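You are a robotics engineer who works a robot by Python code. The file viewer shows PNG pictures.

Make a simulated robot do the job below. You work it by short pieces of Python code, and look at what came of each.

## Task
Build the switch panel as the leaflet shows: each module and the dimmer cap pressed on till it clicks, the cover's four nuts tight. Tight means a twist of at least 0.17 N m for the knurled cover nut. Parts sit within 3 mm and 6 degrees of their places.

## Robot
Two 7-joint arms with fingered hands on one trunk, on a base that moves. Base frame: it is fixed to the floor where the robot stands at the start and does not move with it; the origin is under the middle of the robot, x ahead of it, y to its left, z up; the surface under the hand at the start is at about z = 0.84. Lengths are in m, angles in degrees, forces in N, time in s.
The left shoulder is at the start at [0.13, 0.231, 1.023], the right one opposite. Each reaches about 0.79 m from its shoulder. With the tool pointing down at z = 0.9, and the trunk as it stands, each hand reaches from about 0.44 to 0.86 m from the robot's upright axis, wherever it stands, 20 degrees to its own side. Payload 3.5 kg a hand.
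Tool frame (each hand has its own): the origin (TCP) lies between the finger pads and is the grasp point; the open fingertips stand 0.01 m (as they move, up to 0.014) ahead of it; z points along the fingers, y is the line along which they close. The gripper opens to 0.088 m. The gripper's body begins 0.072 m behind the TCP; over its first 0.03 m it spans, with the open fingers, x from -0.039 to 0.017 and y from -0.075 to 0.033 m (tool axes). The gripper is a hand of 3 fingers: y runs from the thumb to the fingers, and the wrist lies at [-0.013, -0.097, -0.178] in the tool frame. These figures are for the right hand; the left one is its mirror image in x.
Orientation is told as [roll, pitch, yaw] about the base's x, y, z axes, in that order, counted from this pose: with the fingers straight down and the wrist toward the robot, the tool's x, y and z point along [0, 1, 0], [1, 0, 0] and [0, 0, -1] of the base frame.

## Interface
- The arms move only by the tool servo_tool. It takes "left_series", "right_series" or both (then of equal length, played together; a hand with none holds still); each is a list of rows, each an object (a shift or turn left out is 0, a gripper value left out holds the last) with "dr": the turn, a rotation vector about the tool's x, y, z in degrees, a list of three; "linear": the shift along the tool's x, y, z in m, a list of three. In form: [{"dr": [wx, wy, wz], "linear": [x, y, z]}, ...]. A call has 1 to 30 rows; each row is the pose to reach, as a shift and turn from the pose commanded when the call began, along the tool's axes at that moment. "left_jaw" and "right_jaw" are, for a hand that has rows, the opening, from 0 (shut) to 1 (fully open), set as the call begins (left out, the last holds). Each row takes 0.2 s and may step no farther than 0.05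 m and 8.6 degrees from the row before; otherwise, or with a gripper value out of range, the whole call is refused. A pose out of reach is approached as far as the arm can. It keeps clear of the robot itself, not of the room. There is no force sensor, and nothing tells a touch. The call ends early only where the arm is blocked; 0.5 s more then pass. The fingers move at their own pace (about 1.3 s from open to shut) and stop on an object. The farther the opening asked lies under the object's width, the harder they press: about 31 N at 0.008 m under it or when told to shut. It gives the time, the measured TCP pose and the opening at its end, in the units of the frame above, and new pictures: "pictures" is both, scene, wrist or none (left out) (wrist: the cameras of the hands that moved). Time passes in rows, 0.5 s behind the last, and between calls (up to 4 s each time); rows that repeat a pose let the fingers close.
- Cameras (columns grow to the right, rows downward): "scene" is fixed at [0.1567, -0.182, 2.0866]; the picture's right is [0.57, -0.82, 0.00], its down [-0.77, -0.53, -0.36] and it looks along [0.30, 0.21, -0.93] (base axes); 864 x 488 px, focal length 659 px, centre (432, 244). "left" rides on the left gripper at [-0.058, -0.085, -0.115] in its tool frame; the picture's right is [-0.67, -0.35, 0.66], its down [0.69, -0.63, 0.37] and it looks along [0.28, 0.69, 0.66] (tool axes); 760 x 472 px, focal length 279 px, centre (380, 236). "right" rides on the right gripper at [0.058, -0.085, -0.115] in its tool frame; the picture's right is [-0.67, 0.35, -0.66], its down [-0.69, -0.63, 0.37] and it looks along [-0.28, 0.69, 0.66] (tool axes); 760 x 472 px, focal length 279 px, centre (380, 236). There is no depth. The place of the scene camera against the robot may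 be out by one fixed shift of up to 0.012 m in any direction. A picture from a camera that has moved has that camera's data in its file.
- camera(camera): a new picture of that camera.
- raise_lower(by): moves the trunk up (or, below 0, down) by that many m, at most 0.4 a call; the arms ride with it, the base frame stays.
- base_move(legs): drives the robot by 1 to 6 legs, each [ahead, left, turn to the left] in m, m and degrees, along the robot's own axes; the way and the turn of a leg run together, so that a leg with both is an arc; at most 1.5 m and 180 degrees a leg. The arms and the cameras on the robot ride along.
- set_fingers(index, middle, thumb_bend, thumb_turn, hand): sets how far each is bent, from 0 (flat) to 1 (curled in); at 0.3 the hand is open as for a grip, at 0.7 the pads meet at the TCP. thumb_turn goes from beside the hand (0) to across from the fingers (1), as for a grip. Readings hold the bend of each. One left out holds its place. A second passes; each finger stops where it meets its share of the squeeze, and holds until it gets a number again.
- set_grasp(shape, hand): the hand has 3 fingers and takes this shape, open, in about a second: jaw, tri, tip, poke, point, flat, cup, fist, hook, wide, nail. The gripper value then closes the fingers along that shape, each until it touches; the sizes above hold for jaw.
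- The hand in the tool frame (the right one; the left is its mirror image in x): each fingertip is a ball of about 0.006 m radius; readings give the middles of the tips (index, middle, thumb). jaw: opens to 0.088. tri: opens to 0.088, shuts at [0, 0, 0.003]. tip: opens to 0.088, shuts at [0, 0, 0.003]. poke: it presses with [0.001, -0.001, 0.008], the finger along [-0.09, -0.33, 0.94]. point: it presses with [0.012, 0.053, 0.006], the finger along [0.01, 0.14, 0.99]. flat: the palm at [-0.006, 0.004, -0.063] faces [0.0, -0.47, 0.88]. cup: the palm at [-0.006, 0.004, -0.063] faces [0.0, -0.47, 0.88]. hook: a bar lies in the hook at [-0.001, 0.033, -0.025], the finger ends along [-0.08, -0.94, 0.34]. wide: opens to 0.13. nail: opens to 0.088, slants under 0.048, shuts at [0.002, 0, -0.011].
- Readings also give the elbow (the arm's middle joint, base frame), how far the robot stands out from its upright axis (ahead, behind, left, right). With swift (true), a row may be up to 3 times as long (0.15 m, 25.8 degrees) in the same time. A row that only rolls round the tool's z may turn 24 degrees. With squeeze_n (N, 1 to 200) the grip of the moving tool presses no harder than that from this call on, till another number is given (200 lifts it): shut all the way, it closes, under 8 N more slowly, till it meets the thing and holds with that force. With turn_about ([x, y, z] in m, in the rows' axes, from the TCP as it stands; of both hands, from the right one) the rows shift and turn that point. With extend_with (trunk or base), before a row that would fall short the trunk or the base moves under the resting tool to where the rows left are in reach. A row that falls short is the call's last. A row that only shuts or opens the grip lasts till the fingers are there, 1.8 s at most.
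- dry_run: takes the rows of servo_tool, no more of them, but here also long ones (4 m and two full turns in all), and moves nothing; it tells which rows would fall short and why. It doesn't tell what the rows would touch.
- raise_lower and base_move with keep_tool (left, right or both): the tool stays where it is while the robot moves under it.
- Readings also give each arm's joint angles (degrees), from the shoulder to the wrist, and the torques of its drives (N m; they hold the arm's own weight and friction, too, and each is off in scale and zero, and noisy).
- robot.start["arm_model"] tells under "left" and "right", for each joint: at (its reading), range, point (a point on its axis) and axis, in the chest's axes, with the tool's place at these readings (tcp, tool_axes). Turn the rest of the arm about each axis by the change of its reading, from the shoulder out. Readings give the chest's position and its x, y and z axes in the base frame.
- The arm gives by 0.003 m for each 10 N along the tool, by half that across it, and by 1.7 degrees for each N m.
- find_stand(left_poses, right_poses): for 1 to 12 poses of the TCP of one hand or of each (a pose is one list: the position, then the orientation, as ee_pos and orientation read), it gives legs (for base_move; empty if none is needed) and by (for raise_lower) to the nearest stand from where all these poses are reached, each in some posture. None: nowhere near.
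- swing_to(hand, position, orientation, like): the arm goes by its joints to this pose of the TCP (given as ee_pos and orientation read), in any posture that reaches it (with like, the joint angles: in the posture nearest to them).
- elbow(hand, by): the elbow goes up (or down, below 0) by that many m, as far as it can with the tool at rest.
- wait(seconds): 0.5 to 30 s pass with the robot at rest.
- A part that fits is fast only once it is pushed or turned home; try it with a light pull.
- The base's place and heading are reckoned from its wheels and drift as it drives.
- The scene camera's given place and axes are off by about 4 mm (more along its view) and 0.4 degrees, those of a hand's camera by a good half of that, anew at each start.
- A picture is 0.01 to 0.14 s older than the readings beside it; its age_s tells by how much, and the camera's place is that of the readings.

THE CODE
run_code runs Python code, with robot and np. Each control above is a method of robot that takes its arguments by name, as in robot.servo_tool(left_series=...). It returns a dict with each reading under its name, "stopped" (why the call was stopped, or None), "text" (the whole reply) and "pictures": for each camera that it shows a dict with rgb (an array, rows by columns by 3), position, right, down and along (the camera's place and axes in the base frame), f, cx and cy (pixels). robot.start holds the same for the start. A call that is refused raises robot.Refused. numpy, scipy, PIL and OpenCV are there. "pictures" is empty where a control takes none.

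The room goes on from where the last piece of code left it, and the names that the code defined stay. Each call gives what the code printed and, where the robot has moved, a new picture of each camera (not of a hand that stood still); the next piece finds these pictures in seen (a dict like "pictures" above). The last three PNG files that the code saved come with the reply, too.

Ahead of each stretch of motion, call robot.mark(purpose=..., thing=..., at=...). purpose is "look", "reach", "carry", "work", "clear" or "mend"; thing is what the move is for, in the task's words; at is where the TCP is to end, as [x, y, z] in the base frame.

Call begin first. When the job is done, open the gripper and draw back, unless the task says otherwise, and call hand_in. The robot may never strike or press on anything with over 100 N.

Request:
begin()

```text
The code runs in /workdir/runs/start0.
t: 0.0
left_ee_pos: [0.4199, 0.2307, 1.1344]
left_orientation: [-0.1, 0.0, 0.1]
left_width: 0.0877
left_shape: jaw
left_bend: [0.3, 0.3, 0.3, 0.97]
left_fingertips: [[-0.0054, 0.0488, 0.0019], [0.0083, 0.0497, 0.0034], [-0.0004, -0.05, 0.0012]]
left_joint angles: [132.4, 90.2, -52.5, 119.1, 153.9, -133.4, 112.2]
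left_joint torques: [8.76, -0.41, 4.9, -3.25, -0.3, -0.12, 0.02]
left_elbow: [0.2472, 0.4736, 1.1615]
right_ee_pos: [0.4356, -0.115, 1.1494]
right_orientation: [0.0, 0.2, 0.0]
right_width: 0.0872
right_shape: jaw
right_bend: [0.3, 0.3, 0.3, 0.97]
right_fingertips: [[0.0048, 0.0482, 0.0013], [-0.0089, 0.0498, 0.0032], [-0.0005, -0.0504, 0.0008]]
right_joint angles: [149.5, 70.5, -70.5, 111.2, -120.2, 126.0, -149.1]
right_joint torques: [9.47, -0.34, 2.07, -4.22, -0.26, -0.25, 0.06]
right_elbow: [0.2915, -0.3914, 1.223]
trunk travel left (down, up): [-0.1, 0.355]
robot x, y, heading: [0.0046, 0.0004, -0.0]
stands out: [0.498, 0.241, 0.542, 0.455]
chest position: [0.0713, 0.0004, 1.0098]
chest axes: [[0.945, -0.0001, -0.3272], [0.0, 1.0, -0.0005], [0.3272, 0.0004, 0.945]]
at 0 s; pictures: scene, right, left
```

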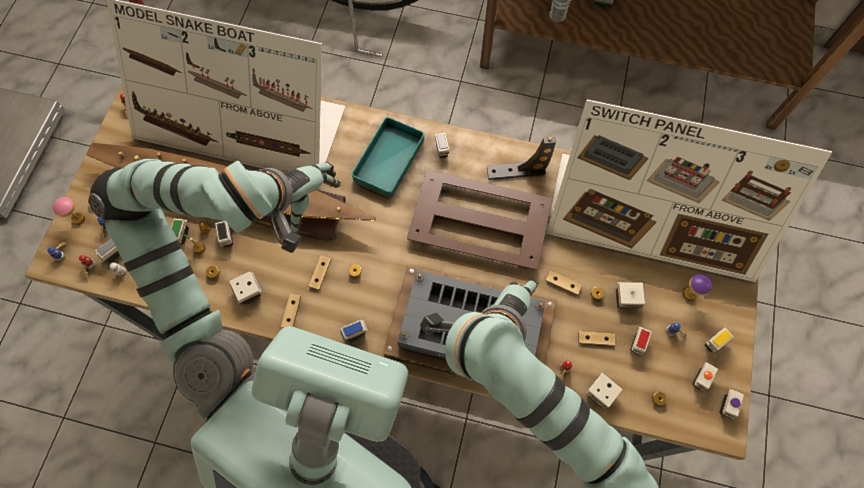

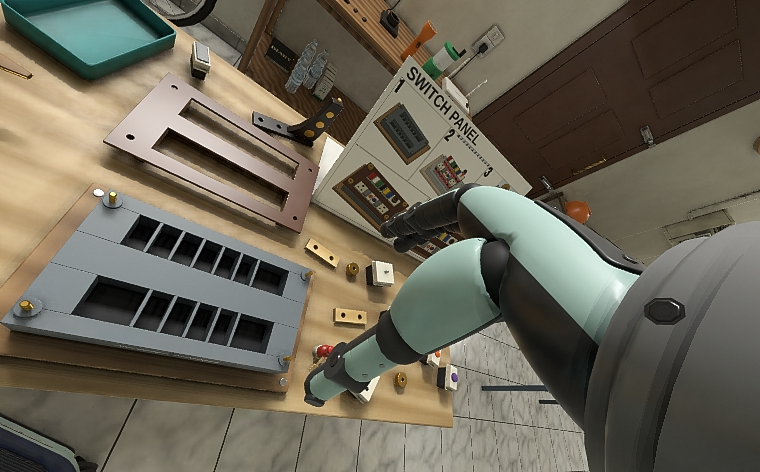

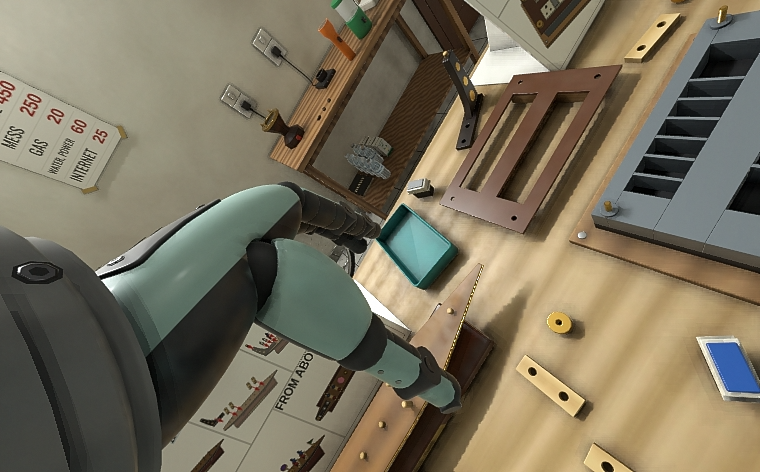

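```python
from PIL import Image
import cv2, os
print(os.getcwd())
print(robot.start.keys())
P=robot.start['pictures']
for k,v in P.items():
    print(k,{a:b for a,b in v.items() if a!='rgb'})
def crop(img,box,s,name):
    x0,y0,x1,y1=box
    im=Image.fromarray(img[y0:y1,x0:x1]).resize(((x1-x0)*s,(y1-y0)*s),Image.LANCZOS)
    im.save(name)
sc=P['scene']['rgb']
crop(sc,(540,90,840,290),5,'a.png')
crop(sc,(380,240,780,460),4,'b.png')
crop(sc,(20,110,400,360),4,'c.png')
print(robot.start['arm_model'])
```

```text
/workdir/runs/start0
dict_keys(['stopped', 'text', 't', 'left_ee_pos', 'left_orientation', 'left_width', 'left_shape', 'left_bend', 'left_fingertips', 'left_joint angles', 'left_joint torques', 'left_elbow', 'right_ee_pos', 'right_orientation', 'right_width', 'right_shape', 'right_bend', 'right_fingertips', 'right_joint angles', 'right_joint torques', 'right_elbow', 'trunk travel left (down, up)', 'robot x, y, heading', 'stands out', 'chest position', 'chest axes', 'pictures', 'arm_model'])
scene {'position': array([ 0.1567, -0.182 ,  2.0866]), 'right': array([ 0.5708, -0.8211,  0.    ]), 'down': array([-0.7651, -0.5319, -0.3629]), 'along': array([ 0.298 ,  0.2071, -0.9318]), 'f': 658.8, 'cx': 432.0, 'cy': 244.0, 'age_s': 0.044}
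right {'position': array([ 0.3494, -0.0576,  1.2637]), 'right': array([ 0.3499, -0.6699,  0.6548]), 'down': array([-0.6295, -0.6858, -0.3651]), 'along': array([ 0.6937, -0.2845, -0.6617]), 'f': 278.8, 'cx': 380.0, 'cy': 236.0, 'age_s': 0.023}
left {'position': array([0.3353, 0.1712, 1.2494]), 'right': array([-0.3485, -0.671 , -0.6545]), 'down': array([-0.6297,  0.6848, -0.3667]), 'along': array([ 0.6943,  0.2844, -0.6611]), 'f': 278.8, 'cx': 380.0, 'cy': 236.0, 'age_s': 0.016}
{'left': {'at': [132.41, 90.23, -52.5, 119.13, 153.94, -133.4, 112.18], 'range': [[-66.0, 170.0], [-23.0, 147.0], [-147.0, 147.0], [2.0, 144.0], [-164.0, 164.0], [-164.0, 164.0], [-172.0, 172.0]], 'point': [[0.0358, 0.1726, 0.0003], [0.0504, 0.2301, 0.0323], [0.0697, 0.3074, 0.0749], [0.1189, 0.4731, 0.1989], [0.1285, 0.4091, 0.2697], [0.1332, 0.2423, 0.3694], [0.179, 0.2423, 0.3389]], 'axis': [[0.0013, -0.9552, -0.2959], [-0.6772, -0.2186, 0.7026], [-0.2134, -0.8555, -0.4718], [0.9659, -0.1124, -0.2332], [-0.0241, 0.858, -0.5131], [-0.8615, 0.3259, -0.3895], [-0.8317, -0.0003, 0.5552]], 'slides': [False, False, False, False, False, False, False], 'tcp': [0.2834, 0.2296, 0.2336], 'tool_axes': [[-0.0008, 1.0, -0.0007], [0.944, 0.001, 0.3301], [0.3301, -0.0004, -0.9439]]}, 'right': {'at': [149.53, 70.48, -70.49, 111.21, -120.2, 126.03, -149.08], 'range': [[-66.0, 170.0], [-23.0, 147.0], [-147.0, 147.0], [2.0, 144.0], [-164.0, 164.0], [-164.0, 164.0], [-172.0, 172.0]], 'point': [[0.0359, -0.1735, 0.0002], [0.0458, -0.2299, 0.0356], [0.073, -0.2854, 0.1016], [0.139, -0.3922, 0.2733], [0.146, -0.3137, 0.328], [0.1417, -0.1291, 0.3886], [0.1874, -0.129, 0.3581]], 'axis': [[-0.001, -0.9555, 0.2951], [0.8638, -0.1495, -0.4811], [0.3004, -0.6139, 0.73], [-0.9493, -0.1179, 0.2914], [-0.0221, 0.9498, 0.3121],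 [0.1676, 0.7433, -0.6476], [0.8312, 0.0011, -0.556]], 'slides': [False, False, False, False, False, False, False], 'tcp': [0.2917, -0.1162, 0.2526], 'tool_axes': [[-0.0009, 1.0, 0.0005], [0.9443, 0.0007, 0.3292], [0.3292, 0.0008, -0.9443]]}}
at 0 s; pictures: a.png, b.png, c.png
```

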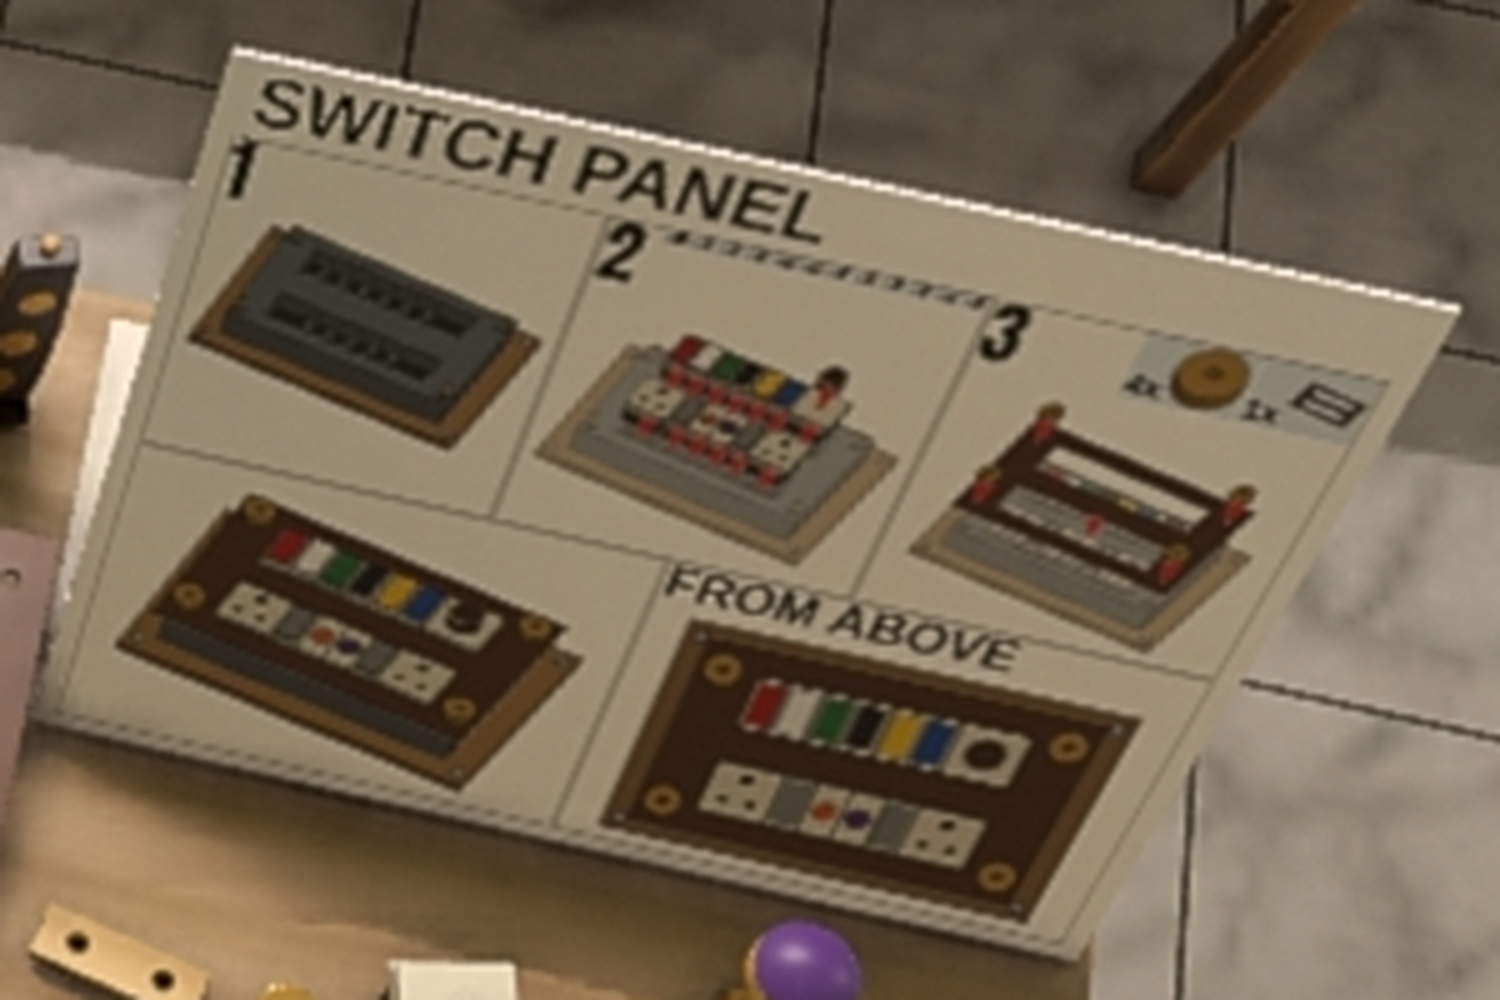

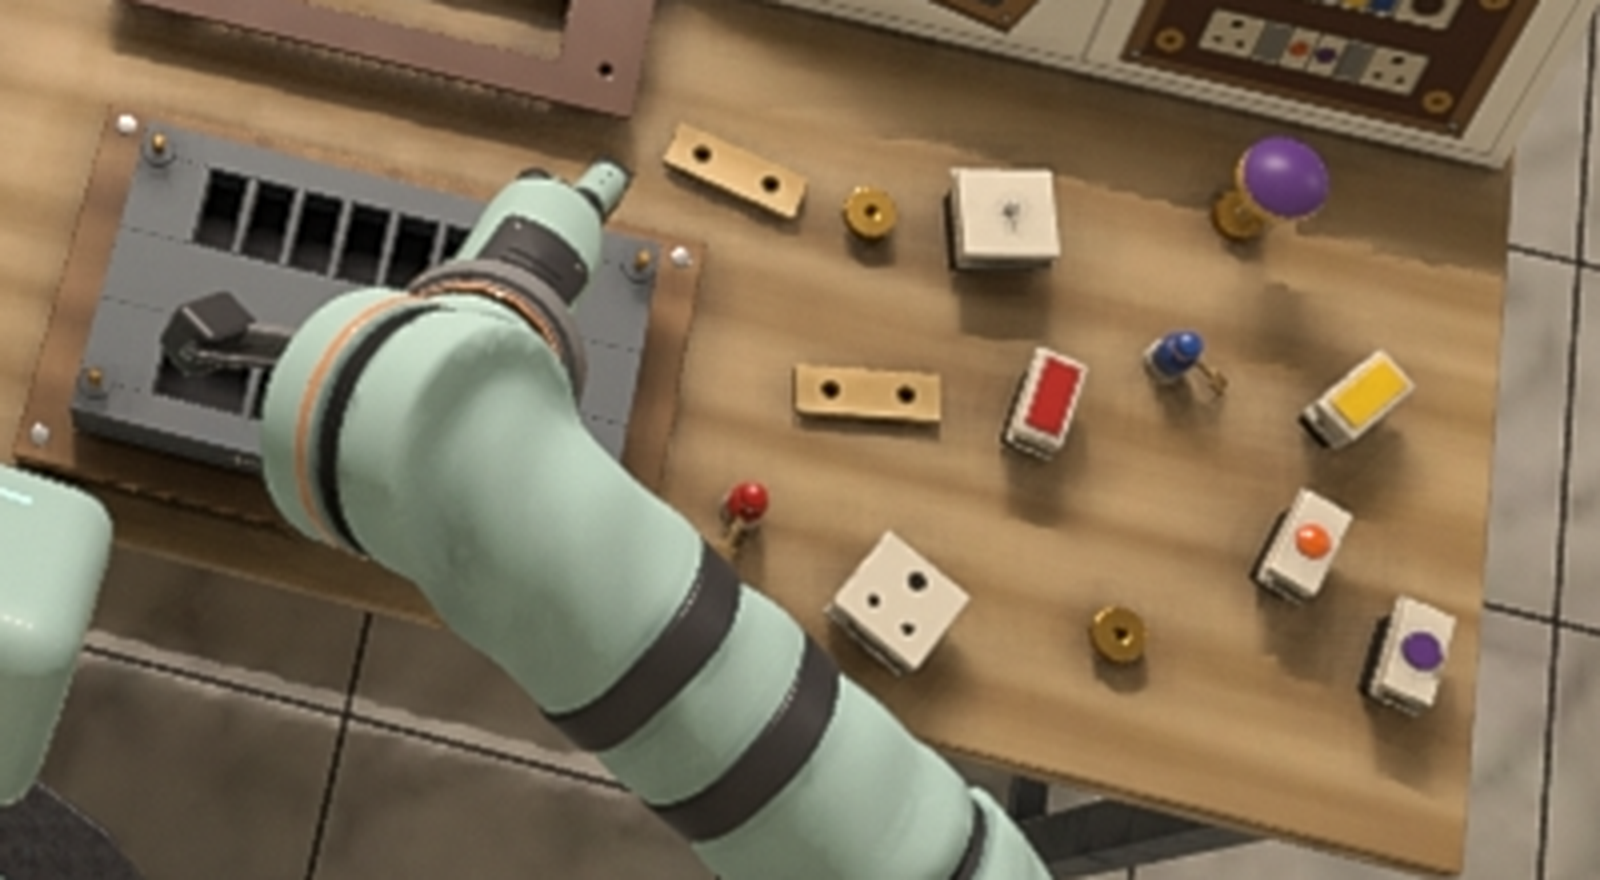

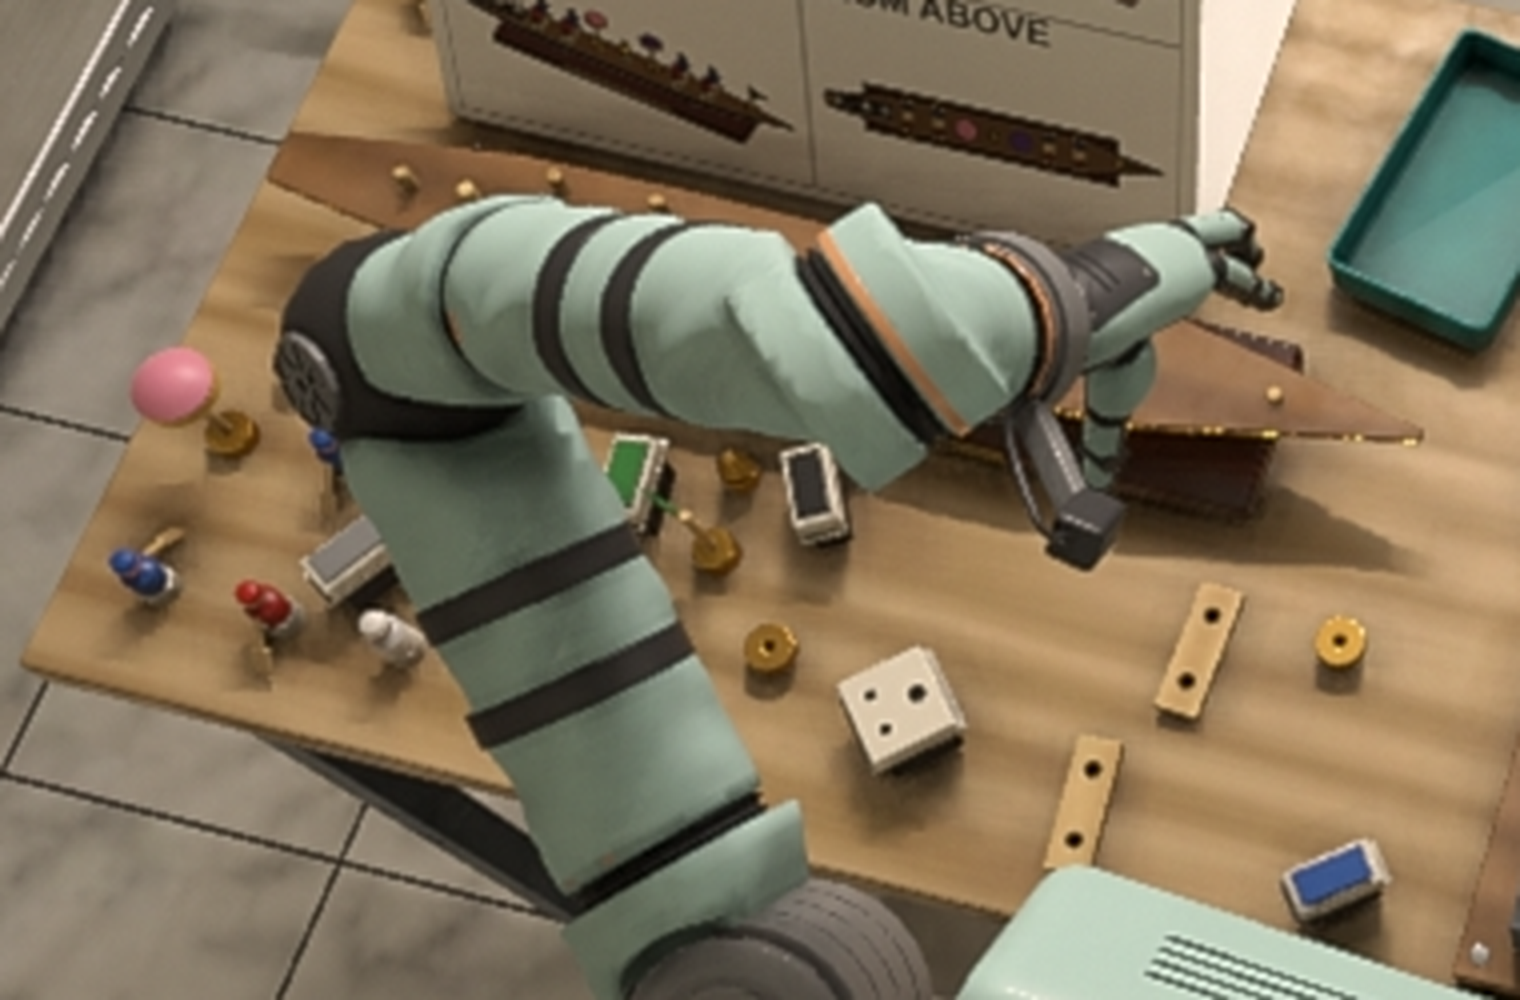

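```python
r=P['right']['rgb']; l=P['left']['rgb']
crop(r,(0,150,380,430),4,'a.png')
crop(r,(300,40,540,280),5,'b.png')
crop(l,(380,0,760,280),4,'c.png')
```

```text
at 0 s; pictures: a.png, b.png, c.png
```

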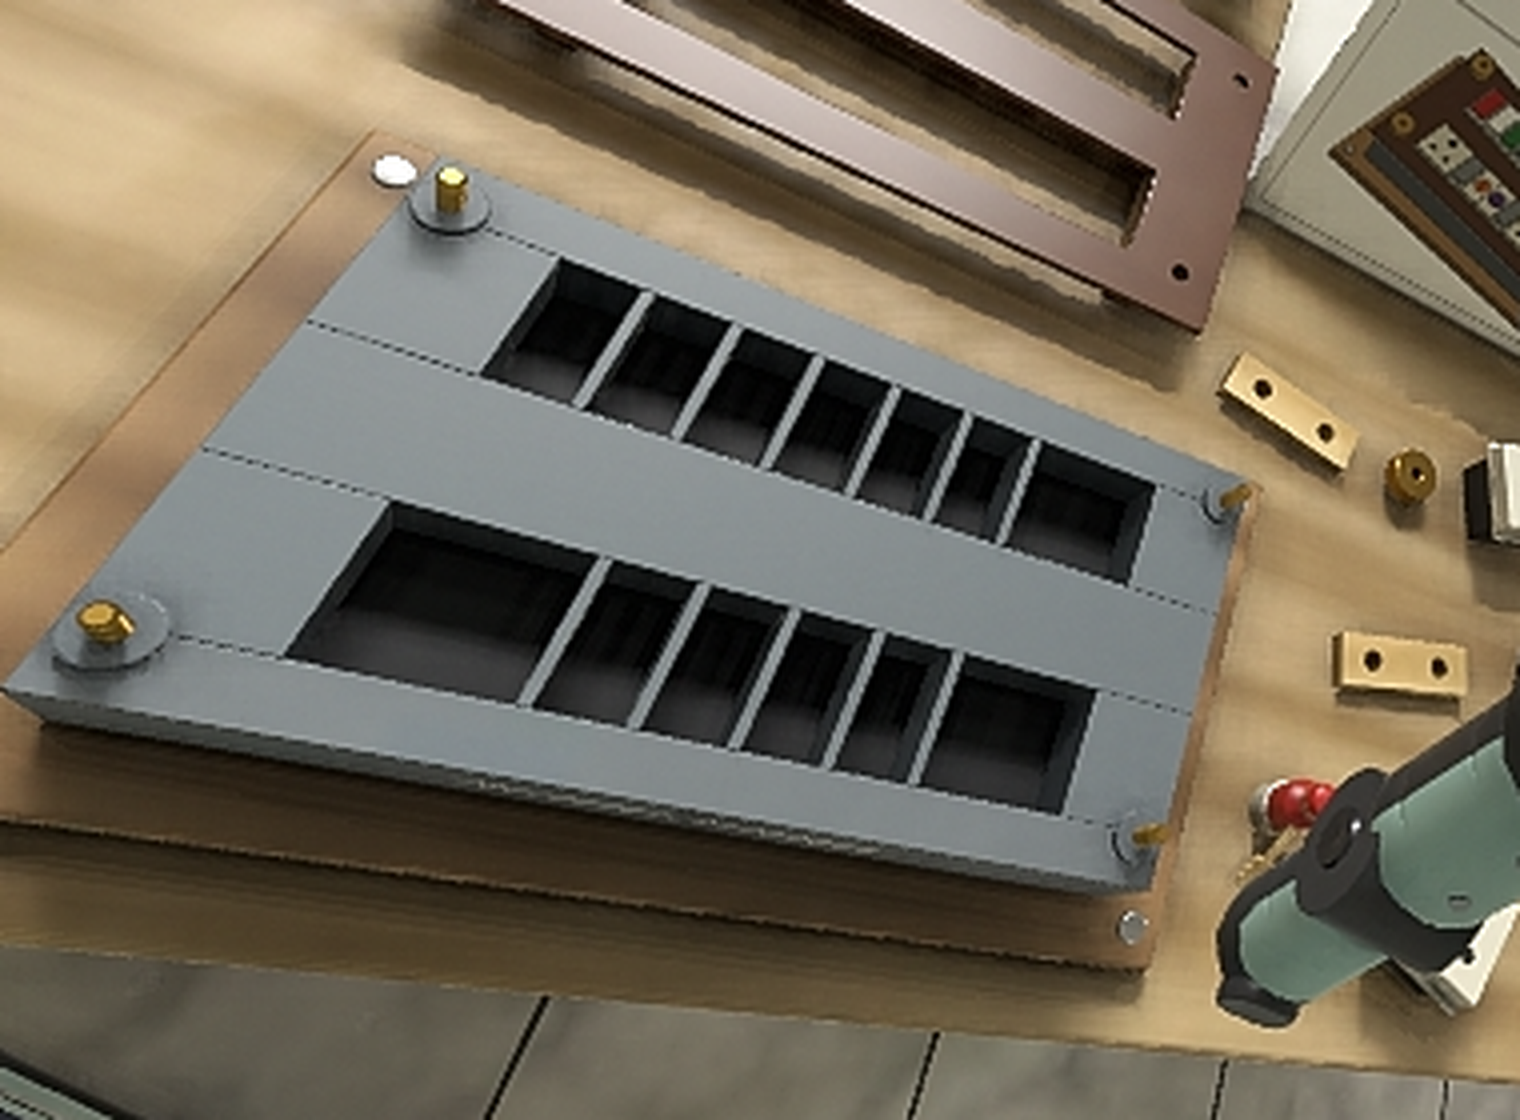

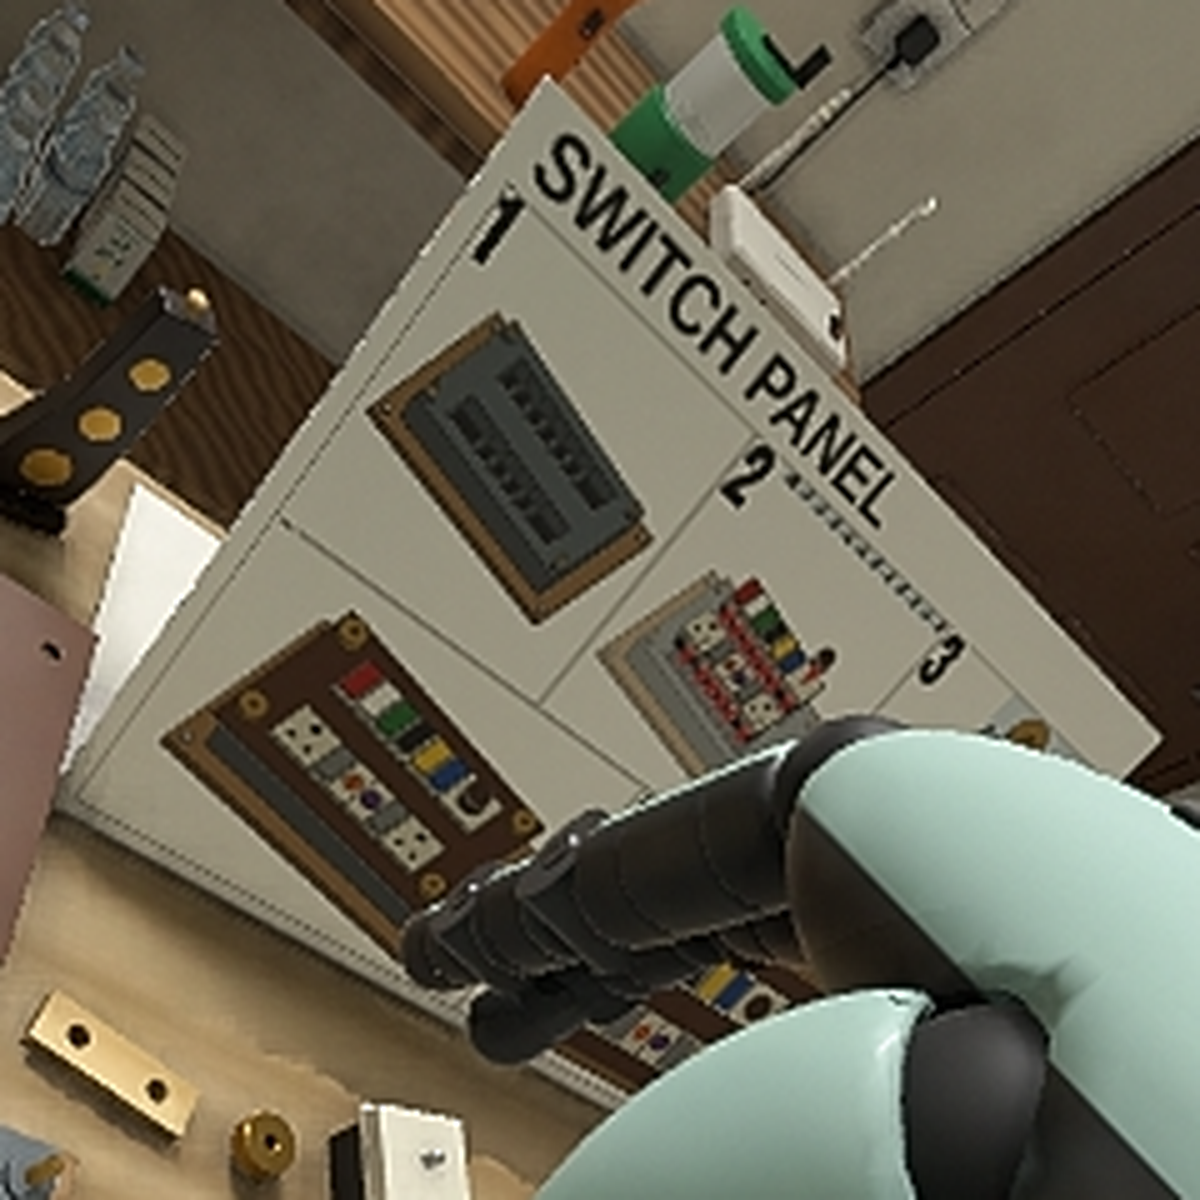

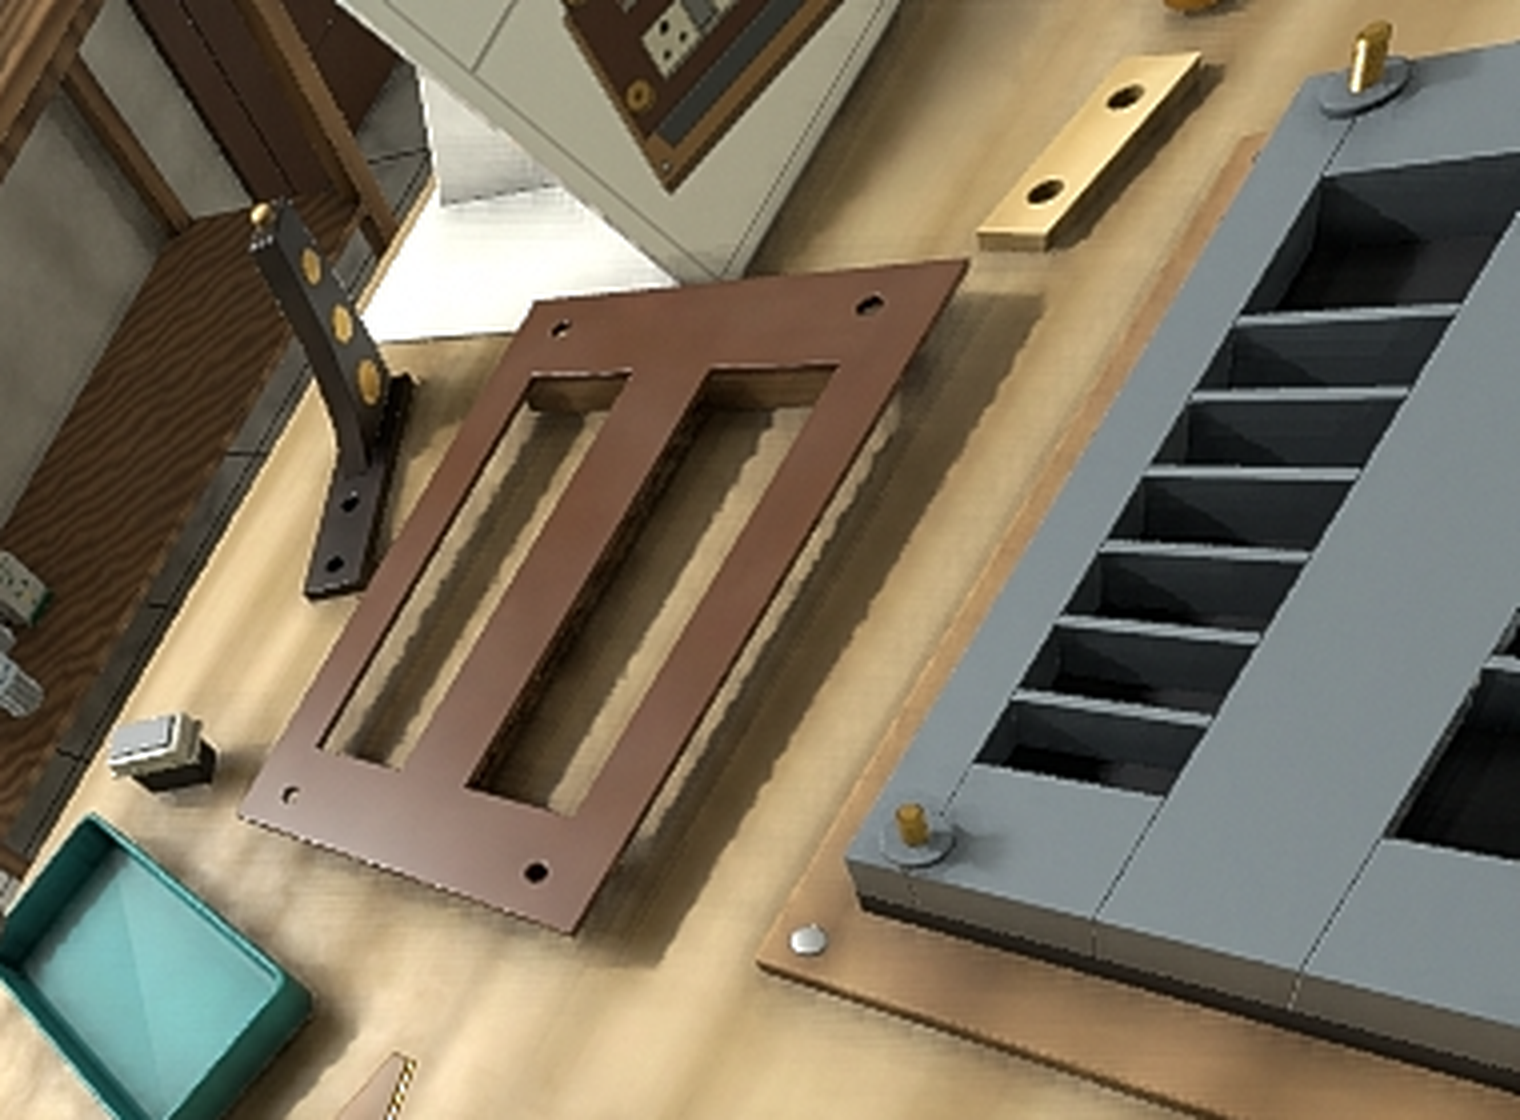

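```python
from scipy.spatial.transform import Rotation as Rot
from scipy.optimize import least_squares
np.set_printoptions(precision=4,suppress=True,linewidth=150)
def ray(c,u,v):
    d=c['along']+c['right']*(u-c['cx'])/c['f']+c['down']*(v-c['cy'])/c['f']
    return np.array(c['position']),d/np.linalg.norm(d)
def onz(c,u,v,z):
    o,d=ray(c,u,v); return o+d*(z-o[2])/d[2]
def proj(c,p):
    q=np.asarray(p)-c['position']
    z=q@c['along']
    return np.stack([c['cx']+c['f']*(q@c['right'])/z,c['cy']+c['f']*(q@c['down'])/z],-1)
def tri(obs):
    A=np.zeros((3,3));b=np.zeros(3)
    for c,u,v in obs:
        o,d=ray(c,u,v);M=np.eye(3)-np.outer(d,d);A+=M;b+=M@o
    p=np.linalg.solve(A,b)
    return p,[np.round(proj(c,p)-[u,v],1) for c,u,v in obs]
S0,R0,L0=P['scene'],P['right'],P['left']
def cr(x,y): return (R0,x/4,150+y/4)
def cl(x,y): return (L0,380+x/4,y/4)
def cs(x,y): return (S0,380+x/4,240+y/4)
pts={'studFLtop':[cr(452,176),cl(909,811),cs(157,141)],
'studFRtop':[cr(1245,491),cl(1377,28),cs(644,257)],
'studNLtop':[cr(100,615),cs(93,376)],
'screwFL':[cr(394,170),cl(808,939),cs(126,123)],
'boardFL':[cr(375,130),cl(757,964),cs(112,106)],
'pocketFL':[cr(561,256),cl(973,764),cs(211,168)],
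'pocketFLn':[cr(481,373),cl(1161,797),cs(193,242)],
'pocketFR':[cr(1156,487),cl(1321,177)],
'pocketNL':[cr(390,500),cl(1381,840)],
'coverNR':[cr(1199,331),cl(969,260),cs(631,115)],
'coverholeNR':[cr(1180,272),cl(869,304),cs(605,69)],
'coverholeFR':[cr(1241,80),cl(561,328)],
'plankhole1':[cr(1263,387),cl(1044,191),cs(702,153)],
'plankhole2':[cr(1326,432),cl(1126,96),cs(771,184)],
}
for k,o in pts.items():
    print(k,*tri(o), tri(o[:2])[0])
def ortho(c,z,x0,x1,y0,y1,res,yaw=0,org=(0,0)):
    # image up = +x', image left=+y'
    xs=np.arange(x1,x0,-res)-res/2; ys=np.arange(y1,y0,-res)-res/2
    X,Y=np.meshgrid(xs,ys,indexing='ij')
    a=np.radians(yaw)
    Pw=np.stack([org[0]+X*np.cos(a)-Y*np.sin(a),org[1]+X*np.sin(a)+Y*np.cos(a),np.full_like(X,z)],-1)
    uv=proj(c,Pw).astype(np.float32)-0.5
    bad=((Pw-c['position'])@c['along'])<0.01
    uv[bad]=-10
    return cv2.remap(c['rgb'],uv[...,0],uv[...,1],cv2.INTER_CUBIC)
Image.fromarray(ortho(S0,0.84,0.0,1.1,-0.8,0.9,0.001)).save('a.png')
```

```text
studFLtop [0.4734 0.0686 0.9147] [array([-0.6,  5.2]), array([ 4.9, -0.1]), array([-0.6, -4.8])] [0.4762 0.0717 0.9168]
studFRtop [ 0.5572 -0.148   0.9114] [array([1.4, 4.7]), array([4. , 1.1]), array([-0.8, -5.2])] [ 0.5553 -0.1401  0.921 ]
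studNLtop [0.3681 0.0331 0.8815] [array([1.4, 8.3]), array([-1.2, -3.7])] [0.3681 0.0331 0.8815]
screwFL [0.4859 0.0981 0.8588] [array([-0.2,  4.2]), array([ 3.6, -0.2]), array([-0.8, -4.1])] [0.4883 0.101  0.8609]
boardFL [0.4917 0.1113 0.854 ] [array([-1.1,  5.1]), array([ 3.9, -0.7]), array([-0.9, -4.9])] [0.495  0.1149 0.8553]
pocketFL [0.4818 0.0444 0.894 ] [array([0.3, 5.3]), array([ 4. , -0.2]), array([-0.9, -4.6])] [0.4836 0.0479 0.8981]
pocketFLn [0.4474 0.0306 0.8915] [array([0.9, 5.9]), array([3.8, 0.5]), array([-0.8, -4.5])] [0.4488 0.0342 0.8979]
pocketFR [ 0.546  -0.1182  0.9002] [array([ 0., -0.]), array([ 0.1, -0. ])] [ 0.546  -0.1182  0.9002]
pocketNL [0.4151 0.0217 0.8974] [array([-1.1,  0.9]), array([-1.5, -0.8])] [0.4151 0.0217 0.8974]
coverNR [ 0.6285 -0.1031  0.866 ] [array([1.7, 3.7]), array([2.6, 0.4]), array([-1.6, -4.4])] [ 0.6245 -0.096   0.8759]
coverholeNR [ 0.6412 -0.0799  0.8694] [array([1.2, 3.5]), array([ 3.5, -0.1]), array([-1.5, -4.8])] [ 0.64   -0.0743  0.876 ]
coverholeFR [ 0.7468 -0.0337  0.8751] [array([ 0.1, -0.1]), array([0.1, 0.1])] [ 0.7468 -0.0337  0.8751]
plankhole1 [ 0.6387 -0.1415  0.8515] [array([1.2, 3.8]), array([3.1, 0.4]), array([-1.2, -5. ])] [ 0.6357 -0.1338  0.8613]
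plankhole2 [ 0.645  -0.1778  0.8503] [array([1.3, 3.7]), array([3.1, 0.8]), array([-1.1, -5. ])] [ 0.6408 -0.1686  0.8616]
at 0 s; pictures: a.png
```

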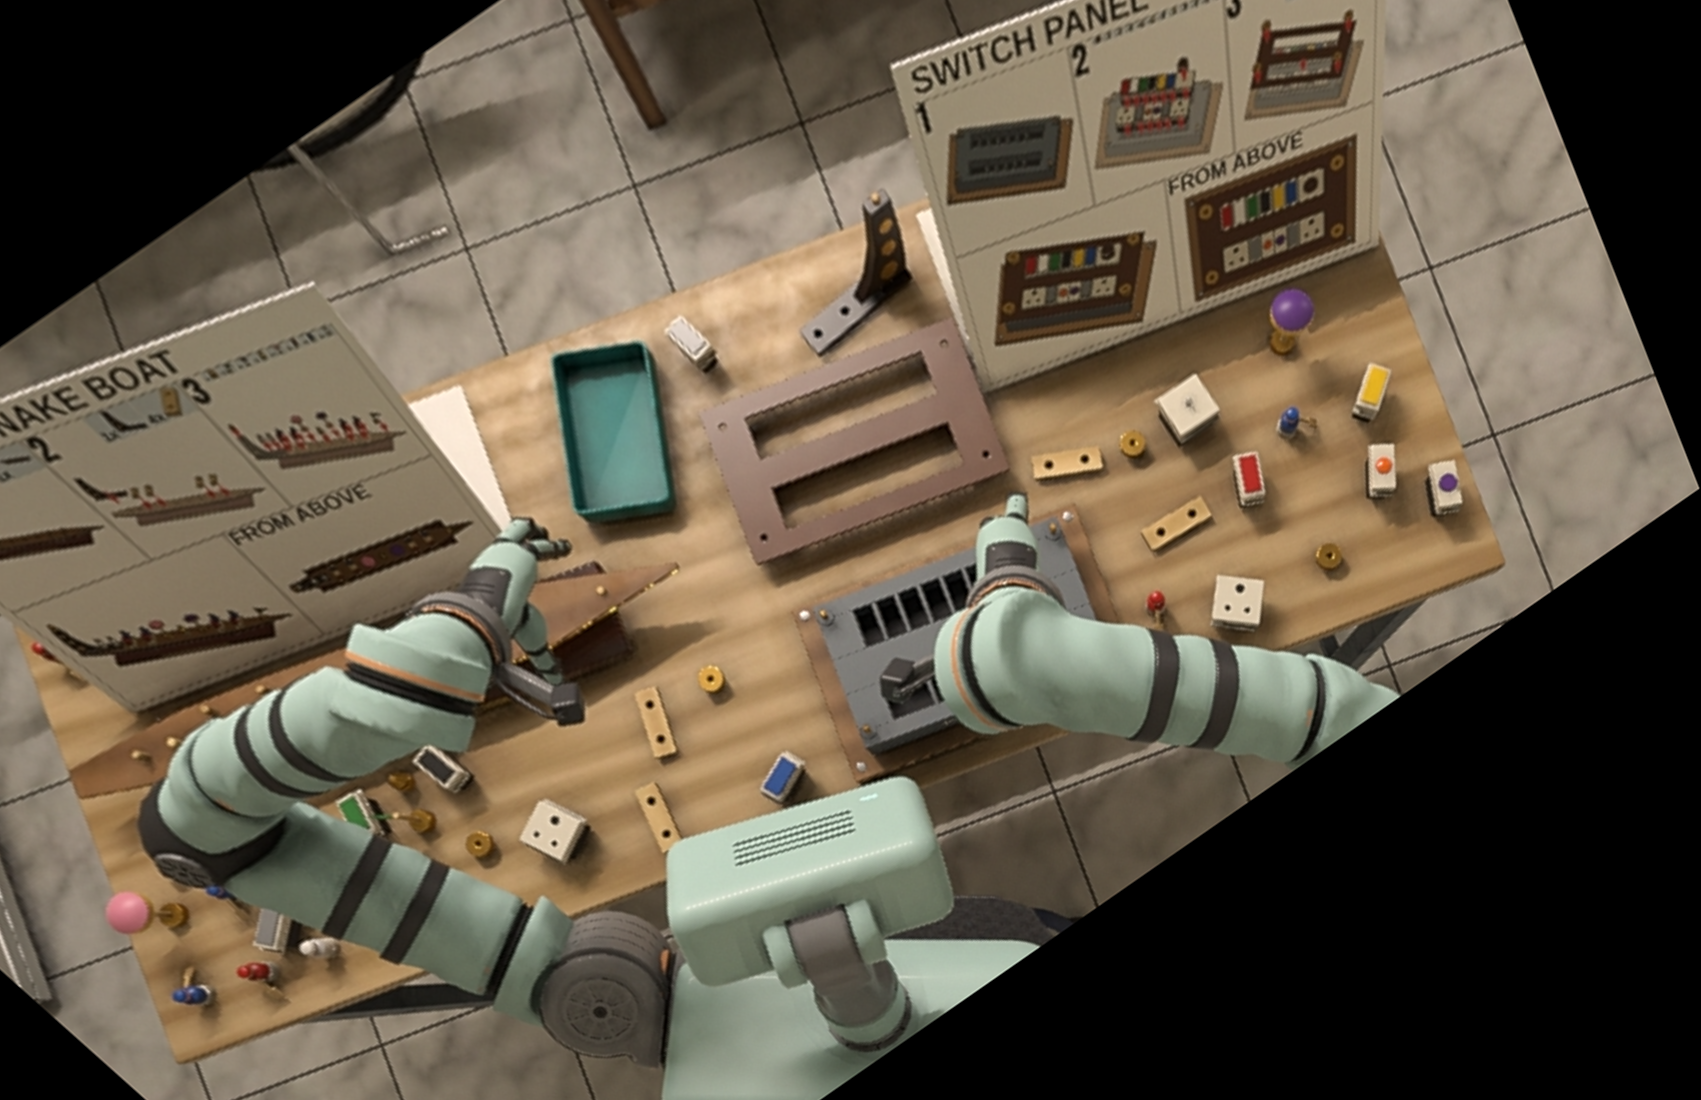

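```python
RB=np.array([[0,1,0],[1,0,0],[0,0,-1.]]).T
def ori2R(o): return Rot.from_euler('xyz',o,degrees=True).as_matrix()@RB
def R2ori(R): return Rot.from_matrix(R@RB.T).as_euler('xyz',degrees=True)
Lp=[[0.745,0.205,0.88,0,0,38],[0.315,0.115,0.88,0,0,-33],[0.42,0.19,0.86,0,0,0],[0.26,0.34,0.88,0,0,-28],[0.25,0.42,0.86,0,0,20],[0.32,0.45,0.88,0,0,55],[0.28,0.53,0.88,0,0,35],[0.16,0.62,0.88,0,0,-15],[0.40,0.0,0.905,0,0,20],[0.51,-0.08,0.905,0,0,20],[0.44,-0.09,0.905,0,0,20]]
Rp=[[0.61,-0.345,0.88,0,0,10],[0.70,-0.47,0.88,0,0,-15],[0.60,-0.54,0.88,0,0,8],[0.49,-0.335,0.88,0,0,-3],[0.68,-0.285,0.88,0,0,33],[0.47,0.03,0.905,0,0,20],[0.41,-0.04,0.905,0,0,20],[0.45,-0.12,0.905,0,0,20],[0.64,0.05,0.88,0,0,20]]
r=robot.find_stand(left_poses=Lp,right_poses=Rp); print(r['text'])
r=robot.find_stand(left_poses=Lp[1:],right_poses=Rp); print(r['text'])
print(r.keys())
```

```text
legs: None
by: None
legs: [[0.0, -0.075, 0.0], [0.0, 0.0, 15.0]]
by: 0.1
dict_keys(['stopped', 'text', 'legs', 'by', 'pictures'])
at 0 s; pictures: scene
```

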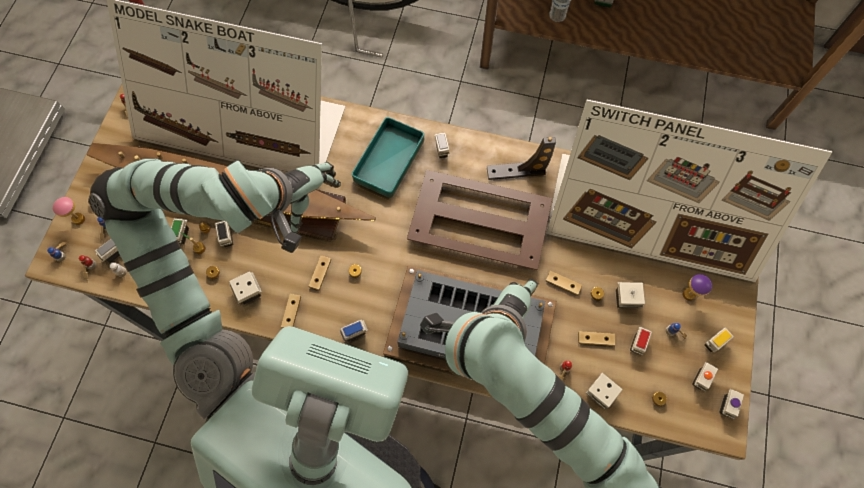

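```python
AM=robot.start['arm_model']
def rod(a,t):
    K=np.array([[0,-a[2],a[1]],[a[2],0,-a[0]],[-a[1],a[0],0]]);return np.eye(3)+np.sin(t)*K+(1-np.cos(t))*K@K
class Arm:
    def __init__(s,m):
        s.at=np.array(m['at']);s.rng=np.array(m['range']);s.pt=np.array(m['point']);s.ax=np.array(m['axis']);s.ax/=np.linalg.norm(s.ax,axis=1)[:,None]
        s.tcp=np.array(m['tcp']);s.R=np.array(m['tool_axes']).T
    def fk(s,q):
        R=np.eye(3);t=np.zeros(3);pts=[];axs=[]
        for i in range(7):
            pts.append(R@s.pt[i]+t);axs.append(R@s.ax[i])
            Ri=rod(s.ax[i],np.radians(q[i]-s.at[i]))
            t=t+R@(s.pt[i]-Ri@s.pt[i]);R=R@Ri
        return R@s.tcp+t,R@s.R,np.array(pts),np.array(axs)
    def ik(s,p,R,q0,it=60):
        q=np.array(q0,float)
        for k in range(it):
            pp,RR,pts,axs=s.fk(q)
            e=np.r_[p-pp,0.3*Rot.from_matrix(R@RR.T).as_rotvec()]
            if np.linalg.norm(e)<2e-4: break
            J=np.vstack([np.cross(axs,pp-pts).T,0.3*axs.T])
            free=np.ones(7)
            for _ in range(3):
                Jf=J*free
                dq=Jf.T@np.linalg.solve(Jf@Jf.T+1e-4*np.eye(6),e)
                lim=((q<=s.rng[:,0]+2.01)&(dq<0))|((q>=s.rng[:,1]-2.01)&(dq>0))
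                if not lim.any():break
                free[lim]=0
            dq=np.degrees(dq);m=np.abs(dq).max()
            if m>15:dq*=15/m
            q=np.clip(q+dq,s.rng[:,0]+2,s.rng[:,1]-2)
        return q,np.linalg.norm(e)
ARM={h:Arm(AM[h]) for h in ('left','right')}
st=robot.start
Cp=np.array(st['chest position']);CR=np.array(st['chest axes']).T
for h in ARM:
    p,R,pts,axs=ARM[h].fk(st[h+'_joint angles']);print(Cp+CR@p,R2ori(CR@R));print(Cp+pts@CR.T)
for Ls,Rs in ((Lp[:1]+Lp[8:],Rp),(Lp[1:],Rp+[Lp[0]]),(Lp[:7]+Lp[8:],Rp)):
    r=robot.find_stand(left_poses=Ls,right_poses=Rs); print(r['text'])
r=robot.dry_run(right_series=[{'linear':[0.12,-0.03,0.23],'dr':[0,0,-20]}]);print(r['text'])
r=robot.dry_run(left_series=[{'linear':[-0.115,-0.105,0.25],'dr':[0,0,33]}]);print(r['text'])
```

```text
[0.4158 0.23   1.1378] [-0.0654 -0.1915  0.0854]
[[0.1052 0.173  0.9983]
 [0.1295 0.2305 1.0237]
 [0.1617 0.3078 1.0576]
 [0.2489 0.4735 1.1586]
 [0.2811 0.4095 1.2224]
 [0.3182 0.2428 1.3152]
 [0.3515 0.2428 1.2714]]
[ 0.4298 -0.1159  1.153 ] [ 0.0214 -0.1107  0.0418]
[[ 0.1053 -0.1731  0.9983]
 [ 0.1262 -0.2295  1.0286]
 [ 0.1735 -0.285   1.082 ]
 [ 0.2921 -0.3918  1.2227]
 [ 0.3167 -0.3133  1.272 ]
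 [ 0.3326 -0.1287  1.3307]
 [ 0.3658 -0.1286  1.2869]]
legs: [[0.15, -0.075, 0.0]]
by: 0.2
legs: None
by: None
legs: None
by: None
every row is in reach
right fingertips at the last pose, as now bent (base frame): [[0.447, 0.026, 0.919], [0.453, 0.013, 0.918], [0.356, -0.013, 0.92]]
left hand would fall short: row 1 (row 1: joint 4 at its end (1 is at the shoulder); short by 0.157 m and 17.0 degrees; the last pose is in reach with the trunk moved by 0.2 m; with extend_with the robot looks for a place from which the rows are in reach)
left fingertips at the last pose, as now bent (base frame): [[0.352, 0.084, 0.884], [0.361, 0.095, 0.883], [0.272, 0.142, 0.885]]
at 0 s; pictures: scene
```

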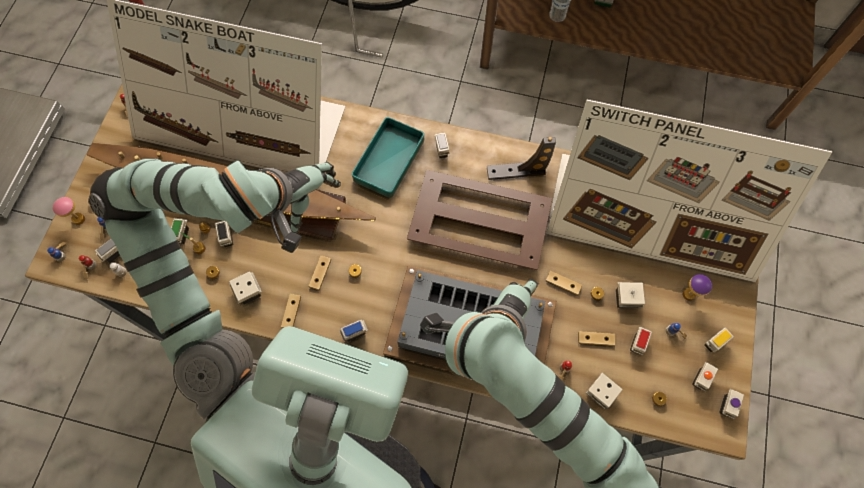

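```python
a=ortho(R0,0.898,-0.1,0.1,-0.16,0.16,0.00025,20.5,(0.465,-0.06))
b=ortho(L0,0.898,-0.1,0.1,-0.16,0.16,0.00025,20.5,(0.465,-0.06))
Image.fromarray(np.vstack([a,b])).save('a.png')
a=ortho(R0,0.875,-0.1,0.1,-0.16,0.16,0.00025,20.5,(0.65,0.05))
b=ortho(L0,0.875,-0.1,0.1,-0.16,0.16,0.00025,20.5,(0.65,0.05))
Image.fromarray(np.vstack([a,b])).save('b.png')
ims=[Image.fromarray(S0['rgb'][125:165,423:463]).resize((480,480),Image.BICUBIC),Image.fromarray(R0['rgb'][35:85,175:225]).resize((480,480),Image.BICUBIC),Image.fromarray(L0['rgb'][165:210,398:443]).resize((480,480),Image.BICUBIC)]
ims2=[Image.fromarray(S0['rgb'][272:316,608:652]).resize((480,480),Image.BICUBIC),Image.fromarray(R0['rgb'][250:295,357:402]).resize((480,480),Image.BICUBIC),Image.fromarray(S0['rgb'][228:272,85:129]).resize((480,480),Image.BICUBIC)]
Image.fromarray(np.vstack([np.hstack(ims),np.hstack(ims2)])).save('c.png')
```

```text
at 0 s; pictures: a.png, b.png, c.png
```

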